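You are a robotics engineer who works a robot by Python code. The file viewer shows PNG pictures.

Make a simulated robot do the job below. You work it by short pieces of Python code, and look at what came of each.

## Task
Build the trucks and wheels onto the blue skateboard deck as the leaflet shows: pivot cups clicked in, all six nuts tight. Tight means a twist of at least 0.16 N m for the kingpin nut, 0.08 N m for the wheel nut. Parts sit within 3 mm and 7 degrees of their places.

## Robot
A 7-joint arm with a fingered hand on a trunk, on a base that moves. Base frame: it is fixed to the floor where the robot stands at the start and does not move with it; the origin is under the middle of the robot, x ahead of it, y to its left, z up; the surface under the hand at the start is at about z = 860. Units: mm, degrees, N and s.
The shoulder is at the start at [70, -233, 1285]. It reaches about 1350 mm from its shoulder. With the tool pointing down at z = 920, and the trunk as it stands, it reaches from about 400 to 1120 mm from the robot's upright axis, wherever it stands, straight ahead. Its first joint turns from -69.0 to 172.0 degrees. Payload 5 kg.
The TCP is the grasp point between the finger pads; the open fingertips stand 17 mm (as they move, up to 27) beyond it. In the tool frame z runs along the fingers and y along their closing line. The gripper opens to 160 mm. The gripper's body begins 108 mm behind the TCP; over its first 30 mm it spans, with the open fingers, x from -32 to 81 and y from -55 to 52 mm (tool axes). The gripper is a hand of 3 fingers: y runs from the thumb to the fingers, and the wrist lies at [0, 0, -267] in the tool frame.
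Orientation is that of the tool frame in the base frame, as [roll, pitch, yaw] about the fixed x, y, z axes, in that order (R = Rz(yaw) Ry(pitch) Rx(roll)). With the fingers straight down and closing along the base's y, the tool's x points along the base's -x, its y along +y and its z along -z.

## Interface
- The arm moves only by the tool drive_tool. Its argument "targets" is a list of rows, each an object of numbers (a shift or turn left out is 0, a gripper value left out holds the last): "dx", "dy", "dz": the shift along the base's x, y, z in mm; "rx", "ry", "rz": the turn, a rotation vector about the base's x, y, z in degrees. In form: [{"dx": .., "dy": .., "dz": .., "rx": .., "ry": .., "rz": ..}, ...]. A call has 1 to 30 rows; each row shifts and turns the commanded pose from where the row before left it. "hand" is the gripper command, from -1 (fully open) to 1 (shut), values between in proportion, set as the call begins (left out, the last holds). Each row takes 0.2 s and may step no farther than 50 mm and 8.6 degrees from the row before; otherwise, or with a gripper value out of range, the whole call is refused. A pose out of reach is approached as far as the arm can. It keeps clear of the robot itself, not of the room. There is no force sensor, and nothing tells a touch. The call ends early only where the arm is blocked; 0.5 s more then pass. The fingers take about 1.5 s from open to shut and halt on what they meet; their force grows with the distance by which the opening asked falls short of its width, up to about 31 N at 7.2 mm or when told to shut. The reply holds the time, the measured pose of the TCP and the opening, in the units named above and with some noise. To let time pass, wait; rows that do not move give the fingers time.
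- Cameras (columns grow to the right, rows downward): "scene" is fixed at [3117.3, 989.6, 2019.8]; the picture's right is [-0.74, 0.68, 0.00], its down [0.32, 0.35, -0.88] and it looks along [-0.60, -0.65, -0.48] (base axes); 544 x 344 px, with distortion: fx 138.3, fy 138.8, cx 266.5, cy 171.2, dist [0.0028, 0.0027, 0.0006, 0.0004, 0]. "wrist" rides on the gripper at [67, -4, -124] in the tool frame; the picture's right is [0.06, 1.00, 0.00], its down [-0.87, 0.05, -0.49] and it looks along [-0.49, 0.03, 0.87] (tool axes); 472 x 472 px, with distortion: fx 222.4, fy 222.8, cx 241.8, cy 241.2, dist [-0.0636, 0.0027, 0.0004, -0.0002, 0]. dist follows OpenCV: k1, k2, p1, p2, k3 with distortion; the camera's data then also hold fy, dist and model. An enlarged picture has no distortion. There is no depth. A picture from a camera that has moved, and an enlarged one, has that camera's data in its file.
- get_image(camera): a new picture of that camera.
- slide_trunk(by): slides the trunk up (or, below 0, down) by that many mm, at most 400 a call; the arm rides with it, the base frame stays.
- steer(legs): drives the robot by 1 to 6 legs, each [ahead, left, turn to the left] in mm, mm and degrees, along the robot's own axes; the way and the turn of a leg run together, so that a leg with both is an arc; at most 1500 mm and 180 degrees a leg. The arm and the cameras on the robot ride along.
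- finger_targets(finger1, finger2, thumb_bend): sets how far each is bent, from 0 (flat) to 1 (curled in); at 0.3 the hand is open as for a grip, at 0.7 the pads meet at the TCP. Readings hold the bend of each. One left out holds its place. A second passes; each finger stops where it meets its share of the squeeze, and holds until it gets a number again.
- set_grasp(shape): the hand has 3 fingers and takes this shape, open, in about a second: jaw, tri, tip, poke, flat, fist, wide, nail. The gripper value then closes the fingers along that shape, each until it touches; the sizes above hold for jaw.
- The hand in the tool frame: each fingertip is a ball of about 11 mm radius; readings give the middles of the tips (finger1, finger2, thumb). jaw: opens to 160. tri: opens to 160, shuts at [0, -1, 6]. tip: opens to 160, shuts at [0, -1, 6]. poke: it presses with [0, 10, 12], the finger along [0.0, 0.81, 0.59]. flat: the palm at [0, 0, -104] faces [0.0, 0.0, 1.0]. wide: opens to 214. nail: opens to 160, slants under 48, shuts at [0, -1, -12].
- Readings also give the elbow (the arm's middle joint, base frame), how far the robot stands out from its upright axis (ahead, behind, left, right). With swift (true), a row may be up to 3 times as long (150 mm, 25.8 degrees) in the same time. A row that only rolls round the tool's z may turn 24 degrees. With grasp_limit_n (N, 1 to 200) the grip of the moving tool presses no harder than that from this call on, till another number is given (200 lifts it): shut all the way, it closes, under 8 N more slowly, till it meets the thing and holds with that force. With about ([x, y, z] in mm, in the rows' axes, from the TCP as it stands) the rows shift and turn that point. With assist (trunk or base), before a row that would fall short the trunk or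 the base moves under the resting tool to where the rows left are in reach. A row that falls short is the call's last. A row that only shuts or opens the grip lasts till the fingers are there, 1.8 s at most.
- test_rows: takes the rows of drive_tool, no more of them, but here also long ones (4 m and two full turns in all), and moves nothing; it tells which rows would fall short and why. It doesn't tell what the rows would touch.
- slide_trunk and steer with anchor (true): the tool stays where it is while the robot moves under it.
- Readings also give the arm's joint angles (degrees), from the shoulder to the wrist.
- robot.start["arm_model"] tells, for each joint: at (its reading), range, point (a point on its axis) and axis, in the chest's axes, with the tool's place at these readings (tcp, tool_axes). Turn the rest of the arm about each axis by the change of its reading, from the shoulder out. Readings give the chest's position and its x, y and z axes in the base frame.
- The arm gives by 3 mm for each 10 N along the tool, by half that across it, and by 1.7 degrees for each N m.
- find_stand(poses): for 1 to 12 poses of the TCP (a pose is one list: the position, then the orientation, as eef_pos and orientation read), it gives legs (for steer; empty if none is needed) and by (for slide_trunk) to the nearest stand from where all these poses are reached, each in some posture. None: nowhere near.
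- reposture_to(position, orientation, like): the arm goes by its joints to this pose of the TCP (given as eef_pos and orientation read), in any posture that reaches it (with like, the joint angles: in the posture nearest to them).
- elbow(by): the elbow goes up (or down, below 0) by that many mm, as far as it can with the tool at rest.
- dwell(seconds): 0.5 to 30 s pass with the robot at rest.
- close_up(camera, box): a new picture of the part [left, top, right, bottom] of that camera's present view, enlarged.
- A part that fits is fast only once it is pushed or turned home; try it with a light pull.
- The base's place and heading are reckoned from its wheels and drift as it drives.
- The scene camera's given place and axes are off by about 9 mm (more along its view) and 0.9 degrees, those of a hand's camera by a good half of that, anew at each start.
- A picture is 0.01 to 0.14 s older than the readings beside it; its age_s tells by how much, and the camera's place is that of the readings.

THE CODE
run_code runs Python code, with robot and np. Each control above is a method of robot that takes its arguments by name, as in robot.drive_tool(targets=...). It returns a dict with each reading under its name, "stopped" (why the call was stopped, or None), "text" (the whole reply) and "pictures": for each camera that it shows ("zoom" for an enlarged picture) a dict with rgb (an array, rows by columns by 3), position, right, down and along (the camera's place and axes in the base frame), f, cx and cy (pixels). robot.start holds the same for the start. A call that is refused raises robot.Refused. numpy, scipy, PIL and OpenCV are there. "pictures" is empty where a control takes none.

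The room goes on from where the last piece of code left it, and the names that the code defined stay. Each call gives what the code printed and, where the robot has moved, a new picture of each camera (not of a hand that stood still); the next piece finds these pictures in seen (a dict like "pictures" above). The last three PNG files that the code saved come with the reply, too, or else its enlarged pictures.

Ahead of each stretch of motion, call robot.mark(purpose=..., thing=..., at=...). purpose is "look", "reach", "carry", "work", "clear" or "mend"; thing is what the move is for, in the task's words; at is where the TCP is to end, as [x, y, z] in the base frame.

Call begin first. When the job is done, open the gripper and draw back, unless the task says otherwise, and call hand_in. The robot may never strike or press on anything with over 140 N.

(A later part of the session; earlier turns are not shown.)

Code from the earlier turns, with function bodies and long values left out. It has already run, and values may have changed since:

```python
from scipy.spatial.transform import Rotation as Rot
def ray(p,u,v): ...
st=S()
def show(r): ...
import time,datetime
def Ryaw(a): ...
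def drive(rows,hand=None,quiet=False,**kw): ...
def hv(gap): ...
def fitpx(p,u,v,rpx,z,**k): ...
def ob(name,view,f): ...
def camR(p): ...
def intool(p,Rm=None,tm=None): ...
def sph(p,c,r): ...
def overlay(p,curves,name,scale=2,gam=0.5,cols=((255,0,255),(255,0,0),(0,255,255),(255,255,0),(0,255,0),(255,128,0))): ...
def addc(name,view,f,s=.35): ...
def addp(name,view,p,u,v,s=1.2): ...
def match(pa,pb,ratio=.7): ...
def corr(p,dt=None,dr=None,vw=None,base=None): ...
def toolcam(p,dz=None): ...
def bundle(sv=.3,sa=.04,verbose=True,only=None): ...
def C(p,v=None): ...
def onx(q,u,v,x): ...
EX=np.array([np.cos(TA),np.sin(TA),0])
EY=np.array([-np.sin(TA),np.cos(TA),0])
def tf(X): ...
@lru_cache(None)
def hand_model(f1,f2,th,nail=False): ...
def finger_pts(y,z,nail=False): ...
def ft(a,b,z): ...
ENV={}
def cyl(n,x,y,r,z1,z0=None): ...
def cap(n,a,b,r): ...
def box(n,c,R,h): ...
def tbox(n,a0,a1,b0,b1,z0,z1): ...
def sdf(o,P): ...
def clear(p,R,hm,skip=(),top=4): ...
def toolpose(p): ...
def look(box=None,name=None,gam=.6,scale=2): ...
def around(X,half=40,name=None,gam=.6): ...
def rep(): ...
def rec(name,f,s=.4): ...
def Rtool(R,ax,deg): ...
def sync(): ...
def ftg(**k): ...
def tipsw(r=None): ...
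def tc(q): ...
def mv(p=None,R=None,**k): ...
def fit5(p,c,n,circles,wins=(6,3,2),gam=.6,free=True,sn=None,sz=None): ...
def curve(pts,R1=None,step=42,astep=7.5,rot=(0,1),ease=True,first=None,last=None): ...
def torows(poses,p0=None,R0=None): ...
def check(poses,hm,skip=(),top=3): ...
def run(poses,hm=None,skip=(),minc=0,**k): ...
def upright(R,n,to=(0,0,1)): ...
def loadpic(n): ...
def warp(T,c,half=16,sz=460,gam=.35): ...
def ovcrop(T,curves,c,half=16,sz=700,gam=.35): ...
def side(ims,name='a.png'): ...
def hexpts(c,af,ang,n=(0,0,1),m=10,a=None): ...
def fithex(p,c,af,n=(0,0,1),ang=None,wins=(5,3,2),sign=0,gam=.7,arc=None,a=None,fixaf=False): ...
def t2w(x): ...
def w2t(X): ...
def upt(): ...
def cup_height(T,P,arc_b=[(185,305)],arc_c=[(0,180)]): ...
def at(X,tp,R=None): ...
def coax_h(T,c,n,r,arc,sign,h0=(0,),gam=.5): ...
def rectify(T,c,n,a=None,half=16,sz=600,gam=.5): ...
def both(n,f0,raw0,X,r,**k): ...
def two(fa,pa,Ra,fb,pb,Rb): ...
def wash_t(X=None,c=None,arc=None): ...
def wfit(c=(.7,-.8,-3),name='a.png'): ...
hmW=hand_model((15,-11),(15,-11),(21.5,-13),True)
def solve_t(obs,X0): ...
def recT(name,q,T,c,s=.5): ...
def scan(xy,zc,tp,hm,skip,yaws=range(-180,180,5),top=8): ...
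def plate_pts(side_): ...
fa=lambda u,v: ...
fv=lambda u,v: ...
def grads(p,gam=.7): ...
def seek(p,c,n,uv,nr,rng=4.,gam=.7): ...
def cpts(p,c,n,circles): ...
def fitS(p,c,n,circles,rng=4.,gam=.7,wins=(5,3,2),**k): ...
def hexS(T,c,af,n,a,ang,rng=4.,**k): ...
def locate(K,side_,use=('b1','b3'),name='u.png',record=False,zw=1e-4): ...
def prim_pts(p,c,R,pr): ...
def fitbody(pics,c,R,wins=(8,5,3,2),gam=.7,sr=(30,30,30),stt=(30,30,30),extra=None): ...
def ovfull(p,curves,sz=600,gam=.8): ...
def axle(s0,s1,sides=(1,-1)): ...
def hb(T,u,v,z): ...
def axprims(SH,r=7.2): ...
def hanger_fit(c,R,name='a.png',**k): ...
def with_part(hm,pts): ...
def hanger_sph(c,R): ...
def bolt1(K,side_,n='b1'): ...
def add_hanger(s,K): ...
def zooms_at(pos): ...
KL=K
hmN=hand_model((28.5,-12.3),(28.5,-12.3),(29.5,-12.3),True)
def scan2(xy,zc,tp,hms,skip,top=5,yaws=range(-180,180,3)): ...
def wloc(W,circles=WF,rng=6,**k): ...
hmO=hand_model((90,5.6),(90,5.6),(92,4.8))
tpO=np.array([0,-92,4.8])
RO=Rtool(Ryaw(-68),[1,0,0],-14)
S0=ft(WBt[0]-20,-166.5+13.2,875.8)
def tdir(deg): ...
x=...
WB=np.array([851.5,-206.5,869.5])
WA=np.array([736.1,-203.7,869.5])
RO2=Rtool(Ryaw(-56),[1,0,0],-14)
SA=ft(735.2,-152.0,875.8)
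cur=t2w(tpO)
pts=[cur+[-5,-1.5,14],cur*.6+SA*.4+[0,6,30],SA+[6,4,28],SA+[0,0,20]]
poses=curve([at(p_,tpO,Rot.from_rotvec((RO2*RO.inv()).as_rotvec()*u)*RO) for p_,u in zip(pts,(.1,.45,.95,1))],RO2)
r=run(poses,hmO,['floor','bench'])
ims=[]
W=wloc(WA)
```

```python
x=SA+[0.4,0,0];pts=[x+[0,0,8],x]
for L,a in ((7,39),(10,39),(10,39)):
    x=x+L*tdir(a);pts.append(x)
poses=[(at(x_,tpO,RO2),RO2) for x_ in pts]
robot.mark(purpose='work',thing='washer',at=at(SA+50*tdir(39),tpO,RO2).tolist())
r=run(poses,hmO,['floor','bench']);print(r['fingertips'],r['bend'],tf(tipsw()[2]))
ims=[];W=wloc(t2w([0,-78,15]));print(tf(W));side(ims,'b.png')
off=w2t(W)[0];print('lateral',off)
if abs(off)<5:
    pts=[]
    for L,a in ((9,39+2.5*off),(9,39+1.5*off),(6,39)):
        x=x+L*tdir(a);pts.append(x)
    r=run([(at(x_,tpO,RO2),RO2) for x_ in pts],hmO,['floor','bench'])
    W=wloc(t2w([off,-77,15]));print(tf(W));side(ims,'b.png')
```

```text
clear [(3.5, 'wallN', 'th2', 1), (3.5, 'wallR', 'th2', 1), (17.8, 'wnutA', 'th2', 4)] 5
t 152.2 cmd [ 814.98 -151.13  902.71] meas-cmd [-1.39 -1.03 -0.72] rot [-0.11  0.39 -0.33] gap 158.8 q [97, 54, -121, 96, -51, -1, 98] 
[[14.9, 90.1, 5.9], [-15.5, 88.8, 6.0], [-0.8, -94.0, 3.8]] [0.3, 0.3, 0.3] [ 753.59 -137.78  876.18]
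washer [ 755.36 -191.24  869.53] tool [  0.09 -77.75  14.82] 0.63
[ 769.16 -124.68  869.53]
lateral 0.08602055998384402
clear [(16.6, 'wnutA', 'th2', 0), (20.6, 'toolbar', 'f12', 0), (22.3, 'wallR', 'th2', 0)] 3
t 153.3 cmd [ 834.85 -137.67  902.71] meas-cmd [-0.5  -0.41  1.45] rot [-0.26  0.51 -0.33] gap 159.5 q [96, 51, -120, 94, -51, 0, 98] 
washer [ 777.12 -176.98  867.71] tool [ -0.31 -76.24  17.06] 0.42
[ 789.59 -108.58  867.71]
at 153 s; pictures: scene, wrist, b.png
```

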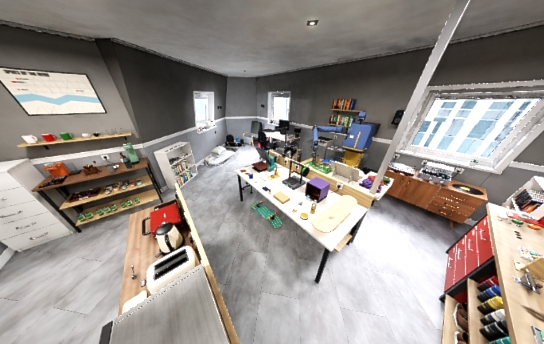

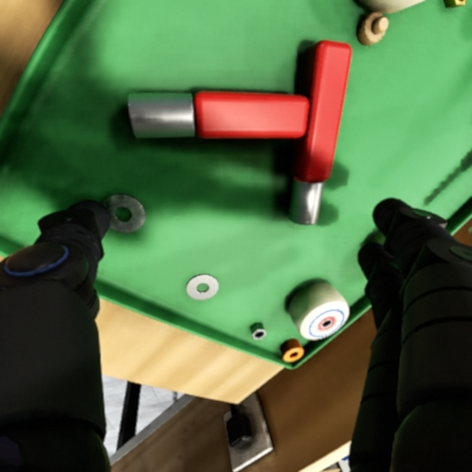

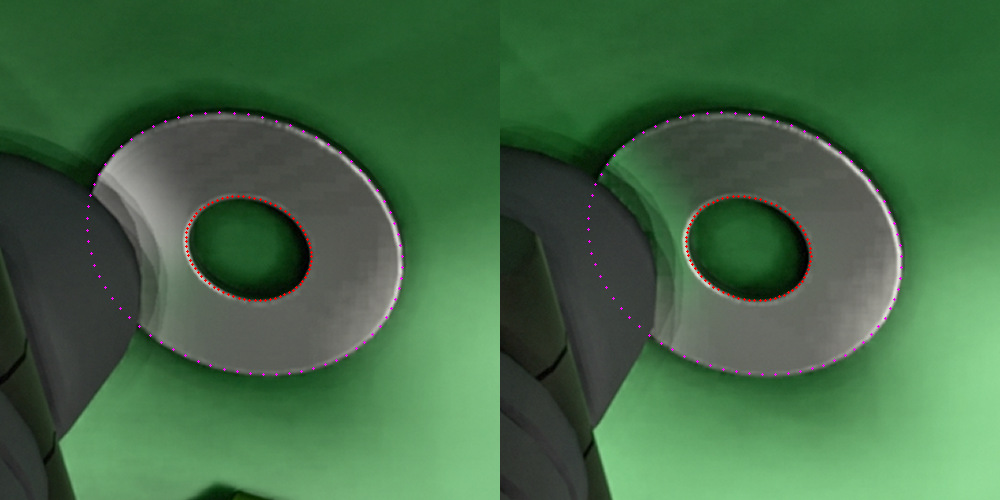

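```python
WA=np.array([775.5,-178,869.5]);RW=Ryaw(-58)
robot.mark(purpose='reach',thing='washer',at=[775.5,-178,866])
r=robot.set_grasp(shape='nail');print(r['fingertips'])
poses=[(st.p+[-3,-2,22],st.R)]
p_,R_=st.p.copy(),st.R;st.p=poses[0][0]
poses+=curve([[805,-158,928],[778,-176,912],[775.5,-178,890]],RW,step=16,rot=(0,.7),first=14,last=8);st.p=p_
print(len(poses),check(poses[:3],hmO,['floor','bench']),check(poses,hmN,['floor','bench']))
r=run(poses,hand=hv(36));print(r['fingertips'])
ims=[];W=wloc(WA);print(tf(W));W2=wloc(WB);print(tf(W2));side(ims,'b.png')
```

```text
[[14.9, 90.1, 5.9], [-15.5, 88.8, 6.0], [0.0, -93.3, 5.3]]
7 [(19.9, 'wnutA', 'th2', 0), (26.6, 'wallN', 'th2', 2), (26.6, 'wallR', 'th2', 2)] [(25.5, 'wallN', 'th1', 6), (25.9, 'wallR', 'th1', 6), (27.4, 'wnutA', 'th2', 6)]
t 156.0 cmd [ 775.5 -178.   890. ] meas-cmd [ 0.66 -1.57 -1.56] rot [ 0.07  0.14 -0.  ] gap 54.3 q [97, 49, -123, 92, -62, 3, 100] 
[[15.0, 32.2, -10.9], [-15.7, 32.2, -10.9], [0.5, -46.3, 1.5]]
washer [ 776.26 -176.06  870.04] tool [ 1.25  1.67 19.96] 0.3
[ 788.65 -107.73  870.04]
washer [ 856.06 -204.61  870.7 ] tool [-65.26  54.22  19.3 ] 0.19
[ 870.64 -129.22  870.7 ]
at 157 s; pictures: scene, wrist, b.png
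```

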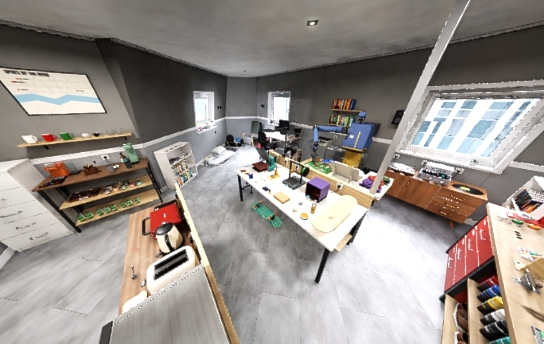

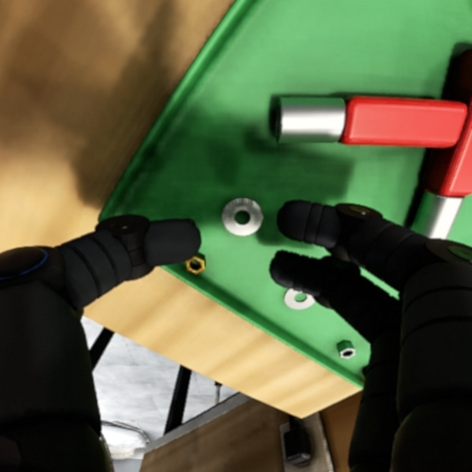

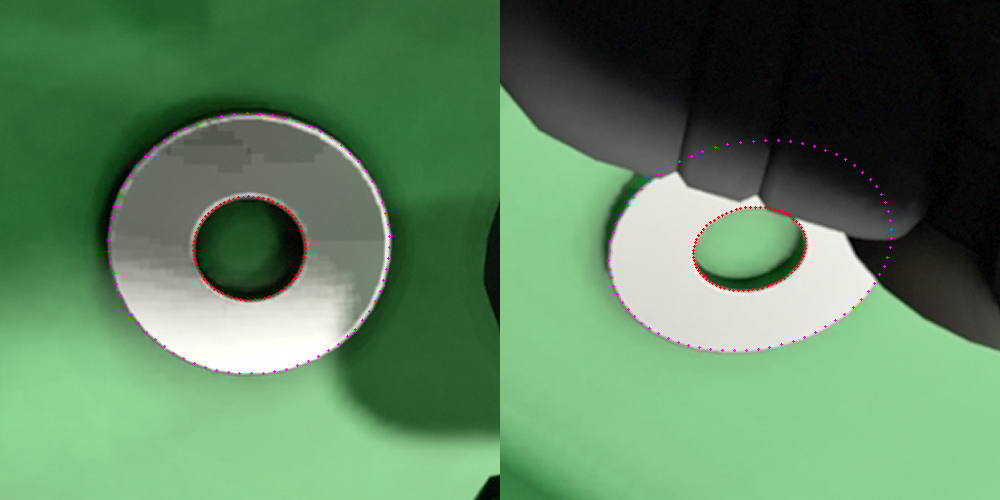

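```python
WB=np.array([855.5,-205,870.]);WA=W.copy()
G=at(WA,(0.85,-1,3.7),RW);print(G)
r=run([(G+[0,0,z],RW) for z in (17,10,4,0)],hmN,['floor','bench']);print(r['fingertips'])
if r['finger_gap']>39: r=robot.dwell(seconds=.5);print(r['fingertips'])
ims=[];W=wloc(WA);side(ims,'b.png')
if r['finger_gap']<39 and np.linalg.norm(w2t(W)[:2]-[.85,-1])<3.5:
    r=drive([dict(dz=0)],hand=1,grasp_limit_n=5);print(r['fingertips'])
    robot.mark(purpose='carry',thing='washer',at=[628.2,463.9,990])
    r=drive([dict(dz=8)]*4);print(r['fingertips'])
    f,T=wfit()
```

```text
[ 777.56 -176.25  873.74]
clear [(16.0, 'wallN', 'th1', 3), (16.6, 'wallR', 'th1', 3), (19.5, 'wnutA', 'th2', 3)] 4
t 157.8 cmd [ 777.56 -176.25  873.74] meas-cmd [-0.46 -0.59  0.55] rot [ 0.04  0.11 -0.02] gap 34.9 q [97, 49, -125, 92, -61, 4, 101] 
[[15.2, 28.4, -12.7], [-15.2, 27.5, -11.1], [-0.7, -30.2, -13.4]]
washer [ 776.58 -176.11  868.87] tool [ 0.63 -0.75  4.87] 0.4
t 159.9 pos [776.9, -176.2, 872.2] ori [-179.9, -0.2, 122.0] gap 0.0 stop None
  q [97.3, 48.5, -124.6, 92.1, -60.7, 3.5, 101.0] tips [[15.8, 5.9, -12.2], [-15.7, 6.1, -12.0], [0.3, -10.9, -13.9]] bend [0.76, 0.76, 0.85]
  cmd [ 777.56 -176.25  873.74] [180.  -0. 122.]
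[[15.8, 5.9, -12.2], [-15.7, 6.1, -12.0], [0.3, -10.9, -13.9]]
t 161.2 pos [777.5, -176.0, 903.8] ori [-180.0, -0.2, 122.0] gap 0.0 stop None
  q [99.3, 49.4, -123.5, 93.5, -63.3, 4.3, 101.3] tips [[15.5, 4.5, -12.4], [-14.5, 4.0, -12.6], [-0.4, -9.4, -13.8]] bend [0.76, 0.76, 0.85]
  cmd [ 777.56 -176.25  905.74] [180.  -0. 122.]
[[15.5, 4.5, -12.4], [-14.5, 4.0, -12.6], [-0.4, -9.4, -13.8]]
washer [ 4.02 -0.43 -8.47] [-0.03 -0.   -1.  ] 0.66 level: [ 4.36 -0.39 -9.7 ] 0.43
at 161 s; pictures: scene, wrist, b.png, a.png
```

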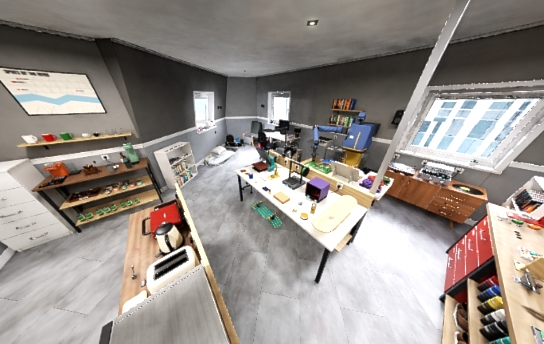

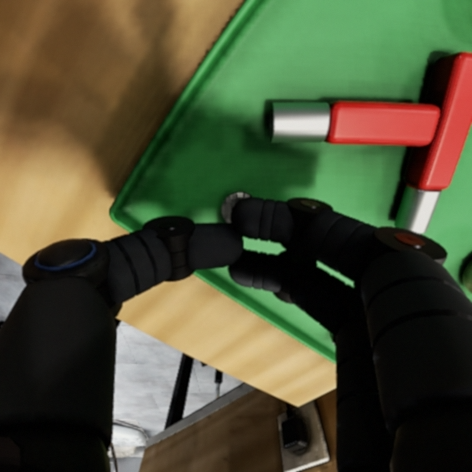

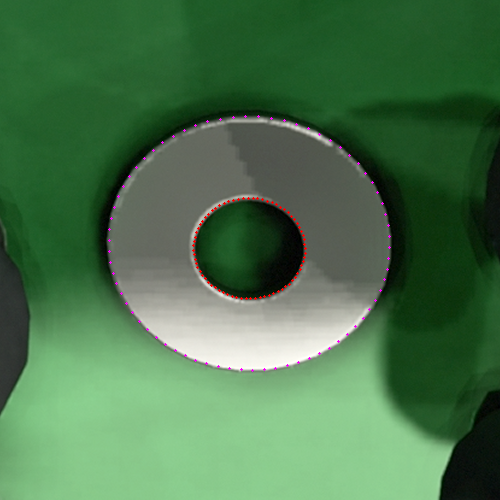

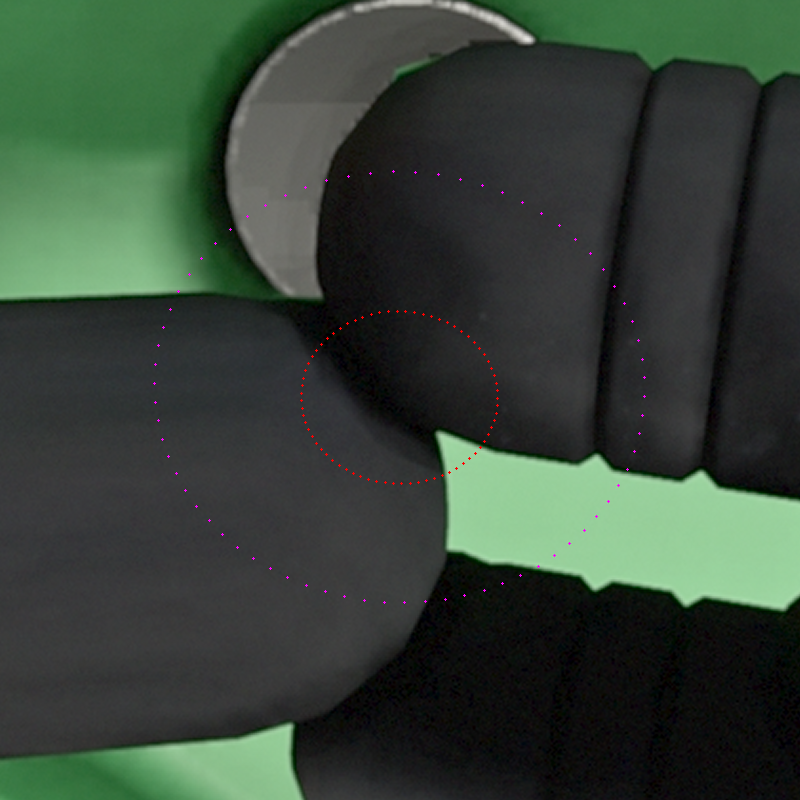

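```python
G=np.array([777.7,-176.2,866.0])
robot.mark(purpose='mend',thing='washer',at=G.tolist())
r=run([(G+[0,0,z],RW) for z in (34,27,20,14,8,3,0)],hmN,['floor','bench'],hand=hv(36));print(r['fingertips'])
if r['finger_gap']<32: r=robot.dwell(seconds=.5);print(r['fingertips'])
ims=[];W=wloc(WA);side(ims,'b.png');wt=w2t(W)
if 32<r['finger_gap']<39 and np.linalg.norm(wt[:2]-[.85,-1])<3.5 and -5.5<wt[2]<-2:
    r=drive([dict(dz=0)],hand=1,grasp_limit_n=5);print(r['fingertips'])
    if r['finger_gap']>8:
        robot.mark(purpose='carry',thing='washer',at=[628.2,463.9,990])
        r=drive([dict(dz=8)]*4);print(r['fingertips'])
        f,T=wfit()
```

```text
clear [(13.3, 'wallN', 'th1', 6), (13.8, 'wallR', 'th1', 6), (17.9, 'wnutA', 'th2', 6)] 7
t 163.0 cmd [ 777.7 -176.2  866. ] meas-cmd [-1.62 -0.16 -0.53] rot [-0.06 -0.02 -0.02] gap 34.1 q [97, 48, -125, 92, -60, 3, 101] 
[[15.2, 29.2, -12.0], [-14.7, 28.0, -12.2], [-0.4, -30.2, -12.9]]
washer [ 777.02 -176.34  869.47] tool [ 0.25 -0.65 -3.47] 0.42
t 164.5 pos [778.0, -176.6, 863.9] ori [-179.9, -0.2, 122.0] gap 13.3 stop None
  q [96.8, 48.4, -124.7, 91.8, -60.4, 3.4, 100.9] tips [[15.0, 15.1, -11.7], [-15.0, 15.1, -12.3], [0.2, -21.0, -12.7]] bend [0.72, 0.72, 0.57]
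  cmd [ 777.7 -176.2  866. ] [180.  -0. 122.]
[[15.0, 15.1, -11.7], [-15.0, 15.1, -12.3], [0.2, -21.0, -12.7]]
t 165.8 pos [777.2, -175.4, 896.2] ori [-179.9, -0.2, 122.0] gap 12.8 stop None
  q [98.9, 49.2, -124.1, 93.2, -62.5, 4.1, 101.3] tips [[15.3, 15.9, -11.1], [-15.4, 15.9, -10.8], [0.2, -21.0, -12.7]] bend [0.72, 0.72, 0.57]
  cmd [ 777.7 -176.2  898. ] [180.  -0. 122.]
[[15.3, 15.9, -11.1], [-15.4, 15.9, -10.8], [0.2, -21.0, -12.7]]
washer [ 0.21  0.04 -3.37] [ 0.   -0.02 -1.  ] 0.25 level: [ 0.32  0.05 -3.59] 0.37
at 166 s; pictures: scene, wrist, b.png, a.png
```

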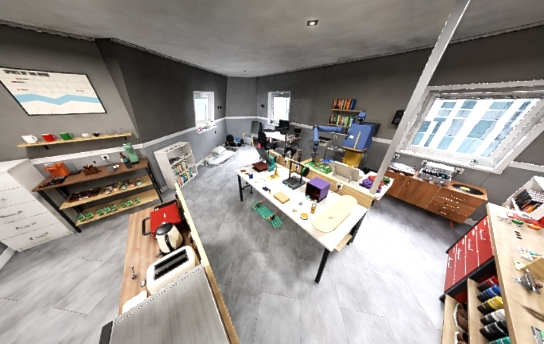

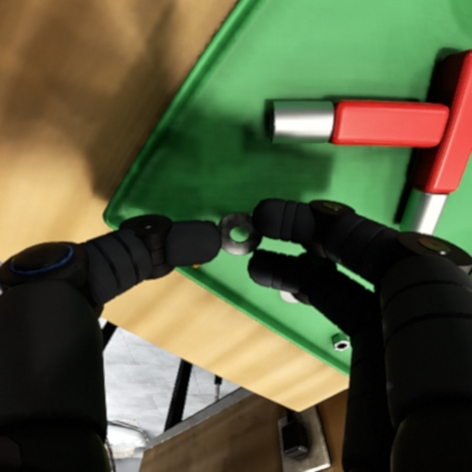

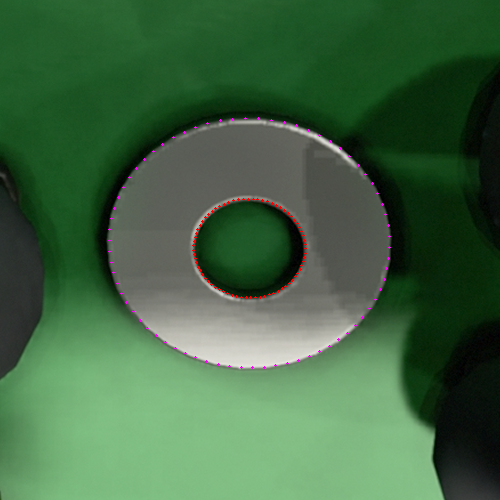

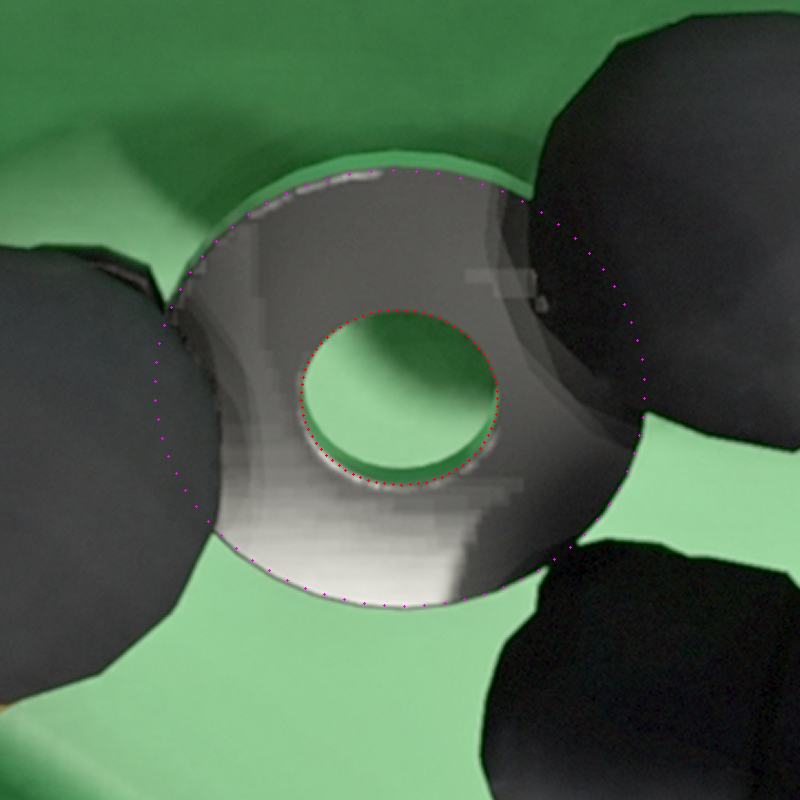

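```python
wash_t=f['c'].copy();RL=Ryaw(100)
hmWp=with_part(hmW,[(0,0,-2.5,3)]+[(11*np.cos(a),11*np.sin(a),-2.5,2.5) for a in np.arange(0,6.28,.785)])
Pt=at(KL+[0,0,14],wash_t,RL);print(Pt)
poses=curve([[770,-140,965],[720,100,1035],[650,400,1045],Pt+[2,-8,14],Pt],RL,rot=(.05,.92))
r=run(poses,hmWp,['floor','bench'],minc=3)
Kn=locate(KL,'L',use=('b1','b3'));f,T=wfit(wash_t)
```

```text
[ 628.2   464.06 1007.4 ]
clear [(9.9, 'kingL', 'part', 25), (12.7, 'hbodyL', 'f22', 25), (14.7, 'hmidL', 'f22', 25)] 26
t 171.3 cmd [ 628.2   464.06 1007.4 ] meas-cmd [0.3  2.21 1.02] rot [ 0.1   0.02 -0.37] gap 12.1 q [108, -4, -118, 101, -59, 13, 4] 
b1 35 24.8 ; b3 48 25.1 ; kingpin top [627.73 464.87 997.1 ] [0.14, 0.14]
washer [ 0.35 -0.77 -3.38] [ 0.01 -0.04 -1.  ] 0.25 level: [ 0.85 -0.82 -4.51] 0.32
at 171 s; pictures: scene, wrist, u.png, a.png
```

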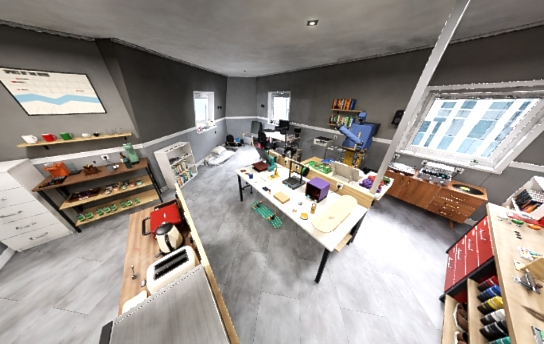

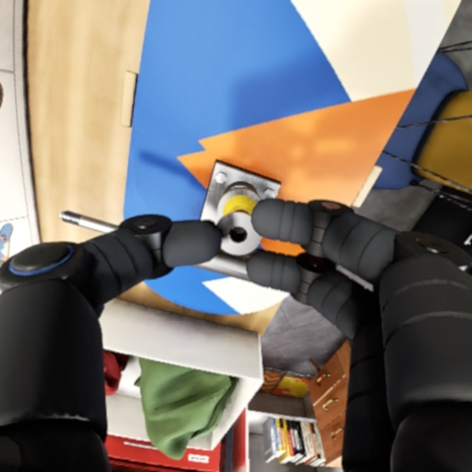

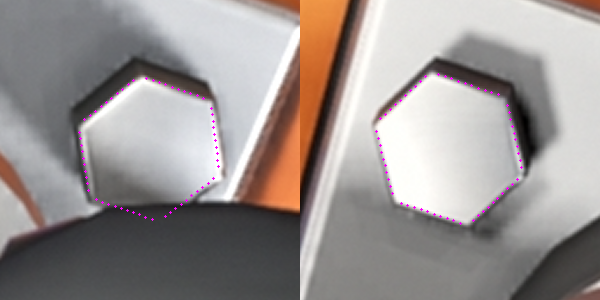

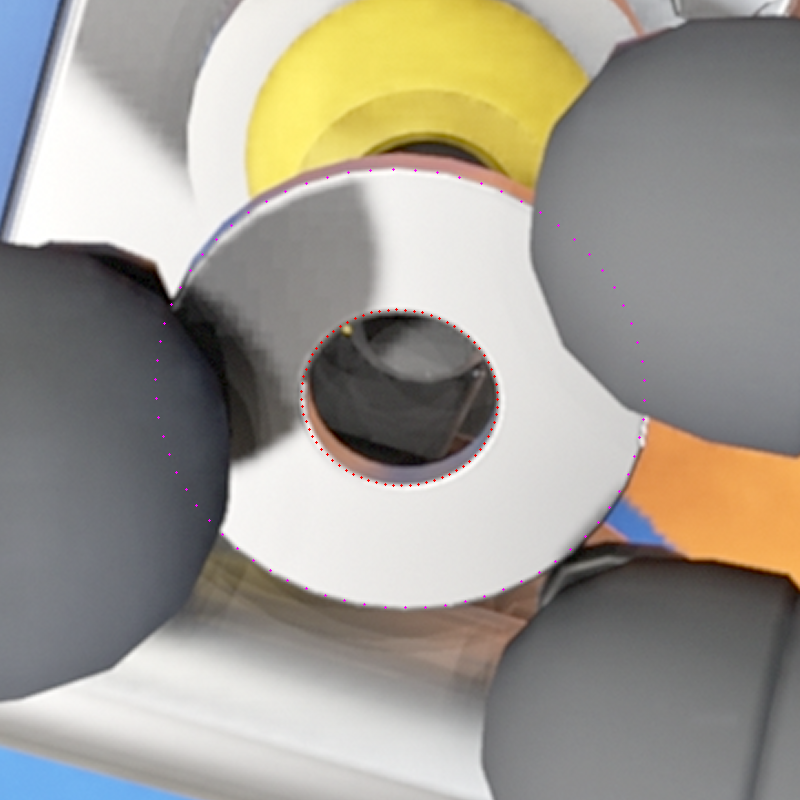

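```python
wash_t=np.array([.45,-.78,-3.6])
Pt=at(Kn+[0,0,4],wash_t,RL)
r=run([((st.p+Pt)/2*[0,0,1]+Pt*[1,1,0],RL),(Pt,RL)])
Kn=locate(KL,'L',use=('b1','b3'),name=None);f,T=wfit(wash_t);print('pin in tool',w2t(Kn))
g=fit5(T,w2t(Kn),upt(),[(3.75,0,None,0)],wins=(8,4,2),free=False,sz=.05);print(g['c'],g['res'])
side([ovcrop(T,f['curves']+g['curves'],f['c'],12,800,.5)],'a.png')
```

```text
t 172.1 cmd [626.88 465.18 997.5 ] meas-cmd [-1.22  1.11 -0.42] rot [ 0.14  0.08 -0.44] gap 12.1 q [108, -4, -118, 101, -58, 12, 4] 
b1 32 25.3 ; b3 47 25.1 ; kingpin top [628.93 464.66 997.77] [0.1, 0.1]
washer [ 0.34 -0.76 -3.35] [ 0.02 -0.03 -1.  ] 0.32 level: [ 0.87 -0.79 -4.42] 0.47
pin in tool [ 0.87 -1.93 -0.26]
[ 0.37 -1.74 -0.29] 0.40288407532436815
at 172 s; pictures: scene, wrist, a.png
```

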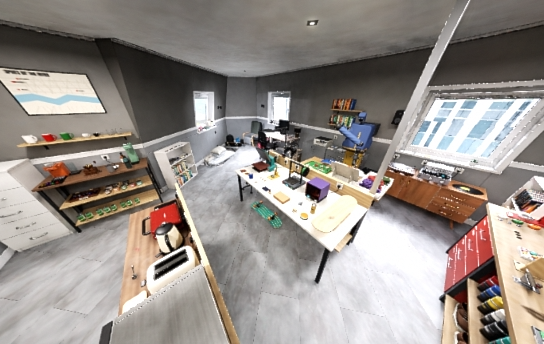

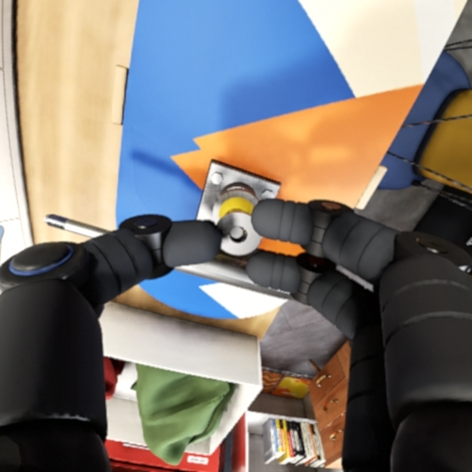

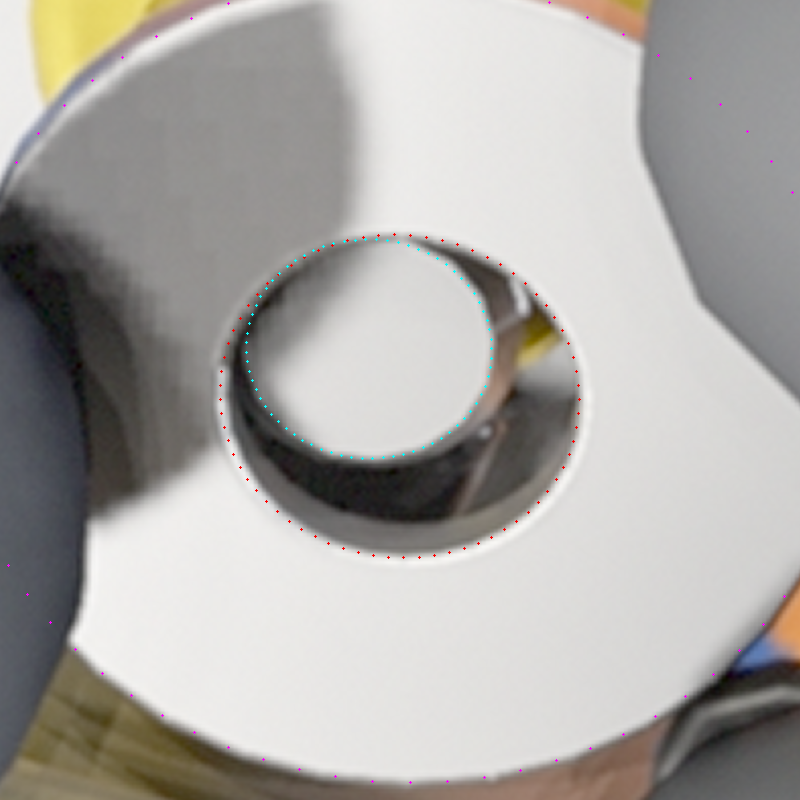

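```python
P=st.p+st.R.apply([0.1,-1.0,0])
for dz in (6,8,10,12,14): print(dz,clear(P-[0,0,dz],RL,hmW,['kingL','stackL'],2),clear(P-[0,0,dz],RL,hmN,['kingL','stackL'],1))
r=run([(P-[0,0,z],RL) for z in (1,4,8,11)]);print(r['fingertips'])
f,T=wfit(wash_t)
```

```text
6 [(2.0, 'hbodyL', 'f22'), (4.0, 'hmidL', 'f22')] [(5.1, 'hbodyL', 'th2')]
8 [(1.2, 'hbodyL', 'f22'), (3.2, 'hmidL', 'f22')] [(4.2, 'hbodyL', 'th2')]
10 [(0.6, 'hbodyL', 'f22'), (2.6, 'hmidL', 'f22')] [(3.4, 'hbodyL', 'th2')]
12 [(0.1, 'hbodyL', 'f22'), (2.1, 'hmidL', 'f22')] [(2.8, 'hbodyL', 'th2')]
14 [(-0.1, 'hbodyL', 'f22'), (1.9, 'hmidL', 'f22')] [(1.6, 'hmidL', 'th1')]
t 173.3 cmd [627.88 465.25 986.5 ] meas-cmd [-1.08  0.11 -0.23] rot [ 0.05  0.04 -0.33] gap 12.1 q [107, -4, -118, 100, -58, 11, 4] 
[[14.9, 15.4, -12.3], [-15.1, 14.8, -11.9], [-0.2, -20.8, -12.1]]
washer [ 0.44 -0.74 -3.55] [ 0.01 -0.03 -1.  ] 0.34 level: [ 0.74 -0.76 -4.21] 0.6
at 173 s; pictures: scene, wrist, a.png
```

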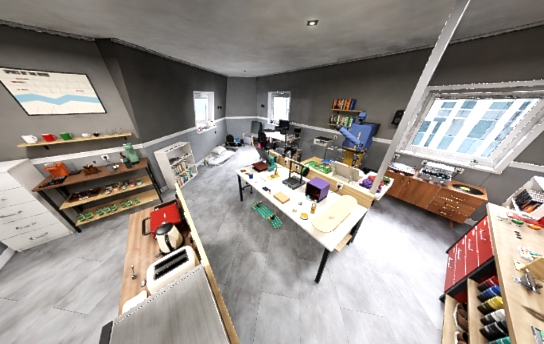

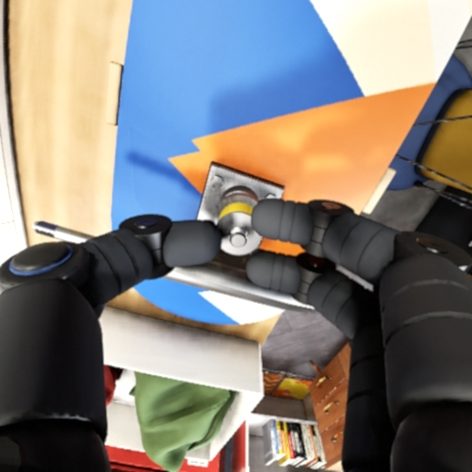

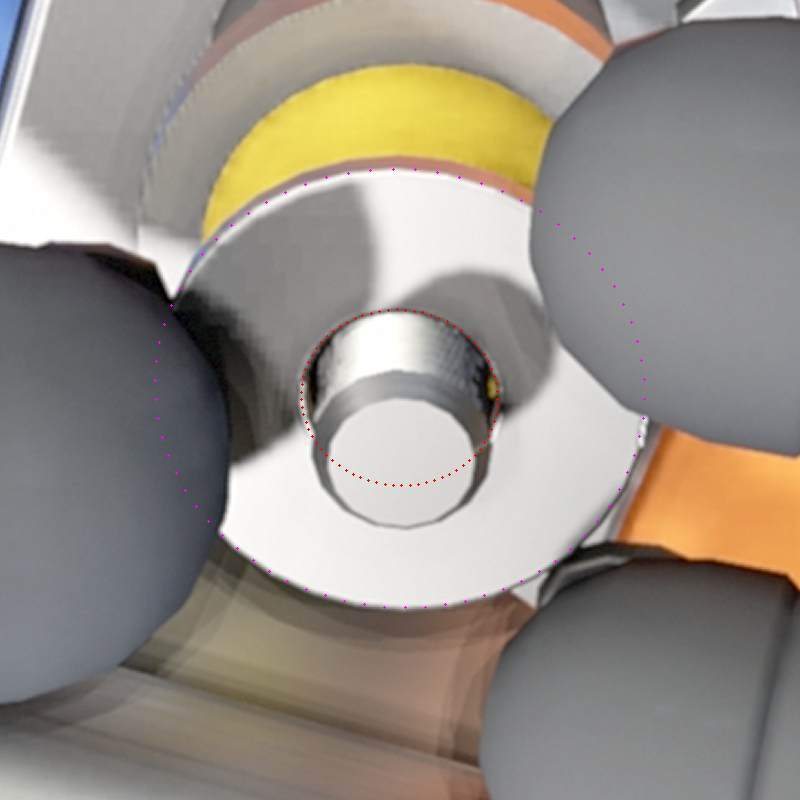

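```python
drive([dict(dz=-3)],quiet=True)
robot.mark(purpose='clear',thing='washer',at=(st.p+[0,0,42]).tolist())
r=drive([dict(dz=0)],hand=hv(30),quiet=True);print(r['fingertips'])
r=run([(st.p+[0,0,z],RL) for z in (8,22,42)]);print(r['fingertips'])
Kn=locate(KL,'L',use=('b1','b3'),name=None)
q=around(Kn-[0,0,10],40);T=tc(q)
f=fitS(T,w2t(Kn-[0,0,12.4]),upt(),[(13.45,0,None,0)],free=True,rng=3);print('washer',t2w(f['c'])-Kn,st.R.apply(f['n']),f['res'])
side([ovcrop(T,f['curves'],f['c'],24,800,.8)],'a.png')
print(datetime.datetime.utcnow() if hasattr(datetime,'datetime') else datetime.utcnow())
```

```text
[[15.3, 24.6, -11.4], [-14.6, 25.1, -12.2], [0.1, -27.9, -12.7]]
t 176.1 cmd [ 627.88  465.25 1025.5 ] meas-cmd [1.06 0.09 0.08] rot [ 0.07  0.   -0.46] gap 29.0 q [110, -4, -117, 101, -59, 14, 4] 
[[15.3, 24.6, -11.4], [-14.6, 25.1, -12.2], [0.1, -27.9, -12.7]]
b1 37 24.1 ; b3 44 24.9 ; kingpin top [627.83 464.66 996.66] [0.07, 0.07]
washer [  0.68   0.28 -10.81] [-0.01 -0.02  1.  ] 0.3392355779921428
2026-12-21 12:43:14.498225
at 176 s; pictures: scene, wrist, a.png
```

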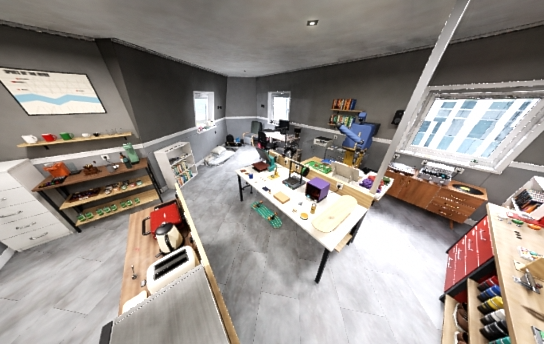

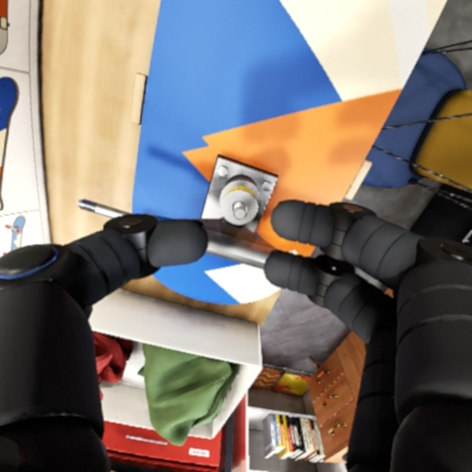

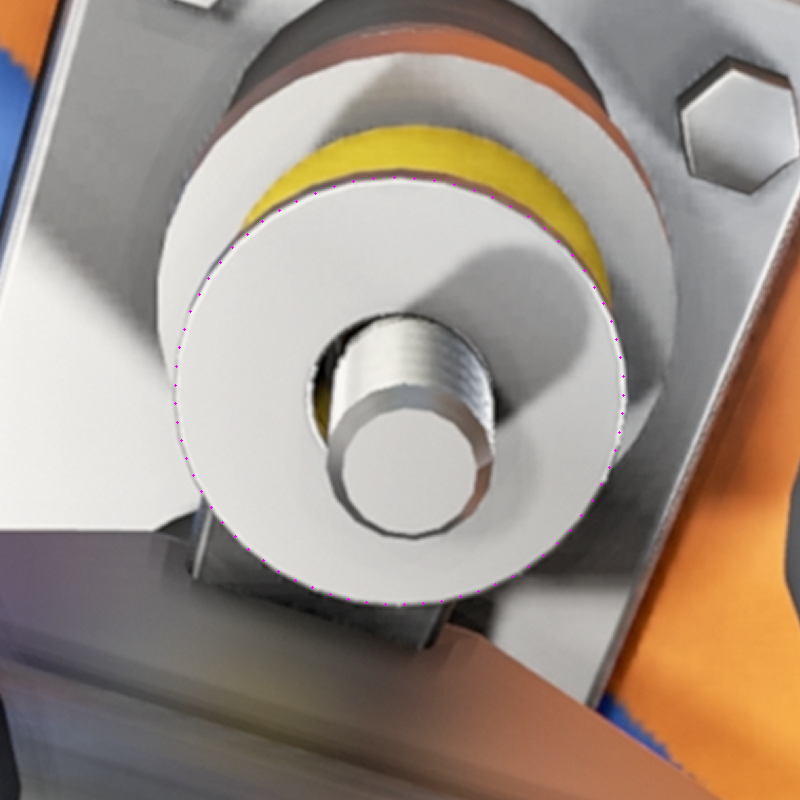

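```python
for p_,R_,r_ in st.log:
    t=r_['fingertips']
    if t[0][2]>0 and t[1][2]>0 and r_['finger_gap']<60: print(round(r_['clock'],1),r_['finger_gap'],t,r_['bend'])
hmJ24=hand_model((23.5,7),(23.5,7),(24.5,6));hmJ0=hand_model((10,6),(10,6),(16,5.5))
print(finger_pts(23.5,7),finger_pts(11,6))
print(ENV['knutB'])
print(scan2((751.7,14.3),885.5,(0,0,0),[hmJ24,hmJ0],['knutB'],12))
```

```text
64.8 28.2 [[14.5, 24.5, 6.3], [-14.5, 23.8, 6.0], [-0.4, -25.4, 3.4]] [0.63, 0.64, 0.63]
66.3 28.2 [[14.5, 24.5, 6.3], [-14.5, 23.8, 6.0], [-0.4, -25.4, 3.4]] [0.63, 0.64, 0.63]
66.6 28.2 [[14.5, 24.5, 6.3], [-14.5, 23.8, 6.0], [-0.4, -25.4, 3.4]] [0.63, 0.64, 0.63]
67.7 17.8 [[15.5, 13.8, 5.6], [-15.2, 19.6, 6.3], [-0.1, -21.6, 4.7]] [0.68, 0.65, 0.65]
69.2 13.6 [[14.4, 12.5, 4.7], [-15.4, 19.2, 7.4], [0.1, -17.7, 3.9]] [0.7, 0.66, 0.66]
73.3 13.2 [[14.4, 12.2, 4.5], [-14.5, 19.3, 6.2], [0.1, -17.7, 3.9]] [0.7, 0.66, 0.66]
74.2 13.2 [[14.4, 12.2, 4.5], [-14.5, 19.3, 6.2], [0.1, -17.7, 3.9]] [0.7, 0.66, 0.66]
76.4 13.3 [[14.4, 12.2, 4.5], [-14.0, 18.1, 5.8], [0.1, -17.7, 3.9]] [0.7, 0.66, 0.66]
76.7 13.3 [[14.4, 12.2, 4.5], [-14.0, 18.1, 5.8], [0.1, -17.7, 3.9]] [0.7, 0.66, 0.66]
77.8 35.5 [[15.0, 28.7, 6.1], [-15.5, 29.0, 6.5], [-0.3, -27.6, 4.4]] [0.61, 0.61, 0.61]
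79.0 34.4 [[15.1, 27.8, 7.1], [-15.5, 29.0, 6.5], [0.3, -28.9, 3.7]] [0.61, 0.61, 0.61]
84.6 34.4 [[15.1, 27.8, 7.1], [-15.5, 29.0, 6.5], [0.3, -28.9, 3.7]] [0.61, 0.61, 0.61]
85.7 34.4 [[15.1, 27.8, 7.1], [-15.5, 29.0, 6.5], [0.3, -28.9, 3.7]] [0.61, 0.61, 0.61]
87.0 12.0 [[15.5, 15.7, 7.3], [-14.5, 17.3, 5.4], [-0.1, -18.2, 4.9]] [0.67, 0.67, 0.67]
88.5 12.5 [[14.7, 16.6, 6.1], [-14.5, 15.2, 5.5], [0.0, -17.3, 3.6]] [0.67, 0.67, 0.67]
92.6 12.4 [[14.7, 16.6, 6.1], [-14.5, 15.2, 5.5], [0.0, -17.3, 3.6]] [0.67, 0.67, 0.67]
94.8 12.4 [[14.7, 16.6, 6.1], [-14.5, 15.2, 5.5], [0.0, -17.3, 3.6]] [0.67, 0.67, 0.67]
95.8 12.7 [[14.7, 16.6, 6.1], [-14.5, 15.2, 5.5], [0.0, -17.3, 3.6]] [0.67, 0.67, 0.67]
96.2 12.6 [[14.7, 16.6, 6.1], [-14.5, 15.2, 5.5], [0.0, -17.3, 3.6]] [0.67, 0.67, 0.67]
97.4 33.9 [[15.2, 28.2, 7.0], [-14.9, 27.9, 6.3], [-0.2, -28.1, 5.1]] [0.61, 0.62, 0.61]
98.4 33.9 [[15.2, 28.2, 7.0], [-14.9, 27.9, 6.3], [-0.2, -28.1, 5.1]] [0.61, 0.62, 0.61]
102.7 22.5 [[14.9, 21.9, 6.8], [-15.8, 22.3, 6.0], [-0.2, -23.8, 5.0]] [0.64, 0.64, 0.64]
103.7 22.5 [[14.9, 21.9, 6.8], [-15.8, 22.3, 6.0], [-0.2, -23.8, 5.0]] [0.64, 0.64, 0.64]
105.2 2.2 [[15.1, 7.9, 5.7], [-14.2, 14.0, 5.4], [-0.3, -12.4, 4.4]] [0.71, 0.68, 0.7]
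106.5 0.1 [[15.4, 6.2, 5.4], [-14.9, 6.8, 4.4], [0.4, -6.2, 3.3]] [0.72, 0.71, 0.71]
129.5 6.3 [[14.9, 13.0, 6.9], [-15.0, 9.7, 5.6], [-0.4, -18.1, 4.8]] [0.69, 0.7, 0.67]
130.7 0.0 [[14.7, 3.1, 4.3], [-15.2, 3.5, 3.5], [-0.5, -4.6, 1.9]] [0.73, 0.73, 0.72]
134.1 0.0 [[14.7, 3.1, 4.3], [-15.2, 3.5, 3.5], [-0.5, -4.6, 1.9]] [0.73, 0.73, 0.73]
135.1 9.0 [[14.7, 14.7, 6.1], [-14.7, 14.9, 6.0], [-0.1, -16.4, 4.3]] [0.68, 0.68, 0.68]
137.9 9.5 [[14.7, 14.7, 6.1], [-14.7, 14.9, 6.0], [0.1, -18.1, 5.8]] [0.68, 0.68, 0.67]
139.1 34.1 [[15.4, 26.9, 5.7], [-14.7, 28.4, 6.7], [0.6, -29.4, 5.5]] [0.62, 0.61, 0.61]
[array([  36., -113.]), array([ 54.34, -54.82]), array([ 41.76, -14.23]), array([23.5,  7. ])] [array([  36., -113.]), array([ 47.12, -53.02]), array([ 30.83, -13.76]), array([11,  6])]
('cyl', array([751.7,  14.3]), 8, 868.5, 879)
[(4.9, -165, 'wallN', 'f22'), (4.2, -168, 'wallN', 'f22'), (3.8, -162, 'wallN', 'th2'), (3.5, -171, 'wallN', 'f22'), (3.2, -18, 'wallN', 'f12'), (2.8, -174, 'wallN', 'f22'), (2.6, -15, 'wallN', 'f12'), (2.3, -159, 'wallN', 'th2'), (2.1, -177, 'wallN', 'f22'), (1.9, -12, 'wallN', 'f12'), (1.5, -21, 'wheelA', 'f21'), (1.5, -180, 'wallN', 'f22')]
at 176 s; pictures: none, as the robot has not moved
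```

```python
NB=np.array([751.7,14.3,878.]);RK=Ryaw(194)
robot.mark(purpose='reach',thing='kingpin nut',at=[751.7,14.3,885])
r=robot.set_grasp(shape='jaw')
poses=curve([[650,400,1055],[720,150,1030],[750,25,945],[751.7,14.3,912]],RK,rot=(0,.85))
print(check(poses[:6],hmO,[]))
r=run(poses,hmJ24,[],minc=3,hand=hv(24),grasp_limit_n=200);print(r['fingertips'])
q=around(NB,30,'a.png',.8);T=tc(q)
```

```text
[(17.3, 'haxleL', 'th2', 0), (26.9, 'hmidL', 'th2', 0), (47.7, 'hbodyL', 'th2', 0)]
clear [(18.6, 'wallN', 'th2', 16), (18.8, 'hbodyL', 'f22', 0), (20.6, 'knutB', 'th2', 16)] 17
t 181.0 cmd [751.7  14.3 912. ] meas-cmd [-2.06 -0.16 -0.64] rot [ 0.04 -0.02 -0.5 ] gap 22.5 q [102, 36, -127, 102, -59, 3, -129] 
[[14.7, 21.6, 6.0], [-15.1, 23.5, 6.9], [0.5, -23.8, 4.9]]
at 181 s; pictures: scene, wrist, a.png
```

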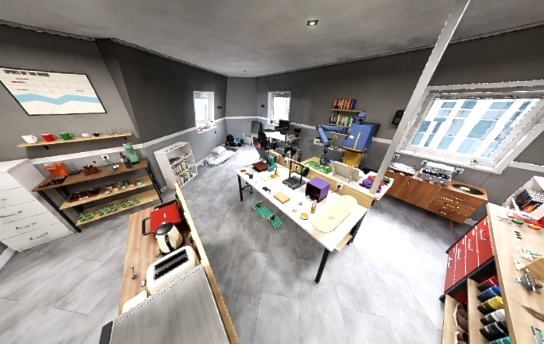

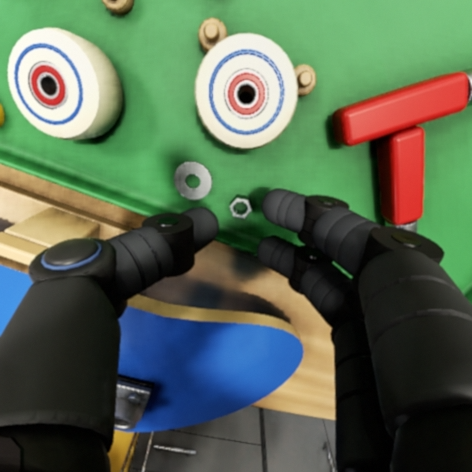

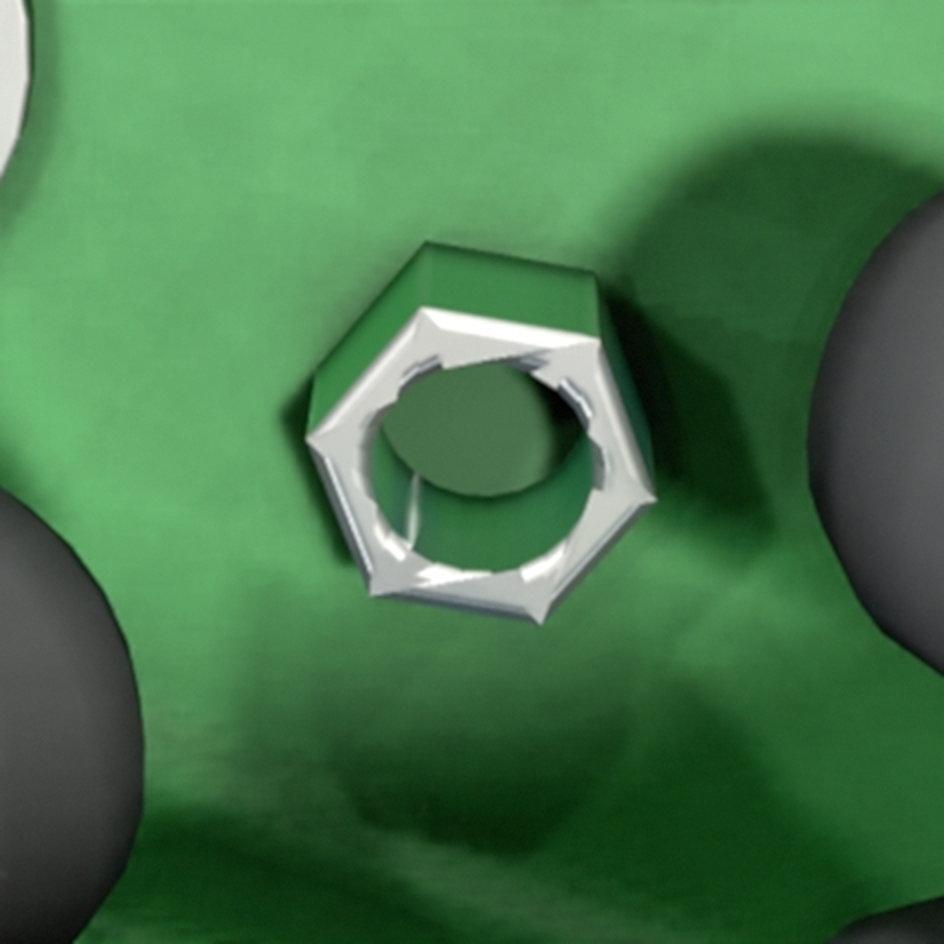

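```python
ims=[];WD=wloc(np.array([759.3,50.7,870.]))
def hexfit(c,af,n=None,a=None,half=30,angs=(0,15,30,45),rng=4,fixaf=False,T=None,**k):
    if T is None: q=around(t2w(c),half);T=tc(q)
    n=upt() if n is None else n;a=np.array([1.,0,0]) if a is None else a;best=None
    for an in angs:
        try: g=hexS(T,np.array(c,float),af,n,a.copy(),an,rng=rng,wins=(6,3,2),fixaf=fixaf,**k)
        except Exception as e: g=None
        if g is not None and (best is None or g['sc']>best['sc']): best=g
    return best,T
for z in (876,877,878,879):
    g,T=hexfit(w2t([751.7,14.3,z]),14);print(z,g['c'],t2w(g['c']),round(g['af'],2),round(g['ang'],1),g['sc'])
# bottom corners for height
uvs=np.array([(427,241),(596,271),(313,380)]);uvt=np.array([(423,309),(600,340),(308,438)]);s=T['rgb'].shape[0]/944
def onzt(T,uv,z):
    o,d=ray(T,*uv);return o+d*(z-o[2])/d[2]
zf=w2t(WD-[0,0,2])[2]
for a_,b_ in zip(uvs,uvt):
    B=onzt(T,(a_+.5)*s-.5,zf);o,d=ray(T,*((b_+.5)*s-.5));t=(B-o)[:2]@d[:2]/(d[:2]@d[:2]);print('height',zf-(o+d*t)[2])
ims.append(ovcrop(T,g['curves'],g['c'],12,500,.8));side(ims,'b.png')
```

```text
washer [760.24  52.33 870.25] tool [ 17.49 -34.84  41.75] 0.25
876 [ 1.61  0.45 36.  ] [753.37  14.26 876.  ] 13.91 53.8 47
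877 [ 2.04  0.39 35.  ] [753.77  14.41 877.  ] 13.74 53.8 42
878 [ 2.37  0.4  34.  ] [754.09  14.48 878.  ] 13.73 53.8 48
879 [ 2.74  0.38 33.  ] [754.45  14.59 879.  ] 13.63 53.8 47
height 10.082029671975967
height 10.022645389292798
height 7.8954767493194495
at 181 s; pictures: b.png
```

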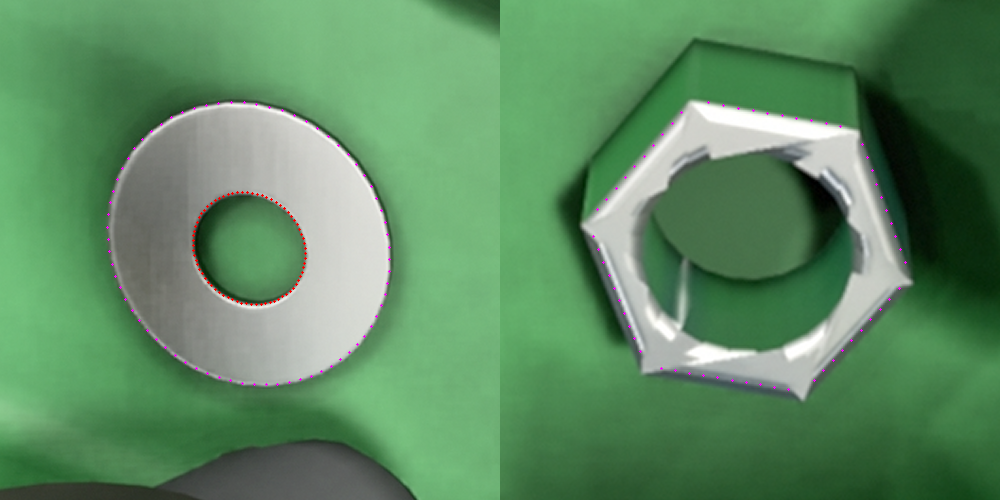

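```python
NB=np.array([754.1,14.5,878.]);cyl('knutB',754.1,14.5,8,878)
for yaw in (204,208,212,215,218):
    R_=Ryaw(yaw);print(yaw,clear(at(NB,(0,-1,6.3),R_),R_,hmJ24,['floor','bench'],3))
RK=Ryaw(210);G=at(NB,(0,-1,6.3),RK);print(G)
poses=[(G+[0,0,z],Ryaw(y_)) for z,y_ in ((21,201),(12,208),(4,210),(0,210))]
r=run(poses,hmJ24,['floor','bench']);print(r['fingertips'])
g,T=hexfit(w2t(NB),13.7,fixaf=True);print(g['c'],g['ang'],g['sc']);side([ovcrop(T,g['curves'],g['c'],30,800,.7)],'b.png')
```

```text
204 [(3.0, 'wallN', 'th2'), (4.5, 'knutB', 'th2'), (13.9, 'wheelA', 'f12')]
208 [(1.3, 'wallN', 'th2'), (4.5, 'knutB', 'th2'), (12.0, 'wheelA', 'f12')]
212 [(-0.4, 'wallN', 'th2'), (4.5, 'knutB', 'th2'), (10.2, 'wheelA', 'f12')]
215 [(-1.5, 'wallN', 'th2'), (4.5, 'knutB', 'th2'), (8.8, 'wheelA', 'f12')]
218 [(-2.5, 'wallN', 'th2'), (4.5, 'knutB', 'th2'), (7.5, 'wheelA', 'f12')]
[754.6   13.63 884.3 ]
clear [(0.4, 'wallN', 'th2', 3), (4.5, 'knutB', 'th2', 3), (11.1, 'wheelA', 'f12', 2)] 4
t 182.0 cmd [754.6   13.63 884.3 ] meas-cmd [-1.34  0.89  1.03] rot [-0.   -0.18 -0.15] gap 22.6 q [99, 35, -126, 100, -58, 2, -147] 
[[14.7, 21.6, 6.0], [-15.1, 23.5, 6.9], [0.5, -23.8, 4.9]]
[ 0.3  -1.08  6.3 ] 37.149880569328346 34
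at 182 s; pictures: scene, wrist, b.png
```

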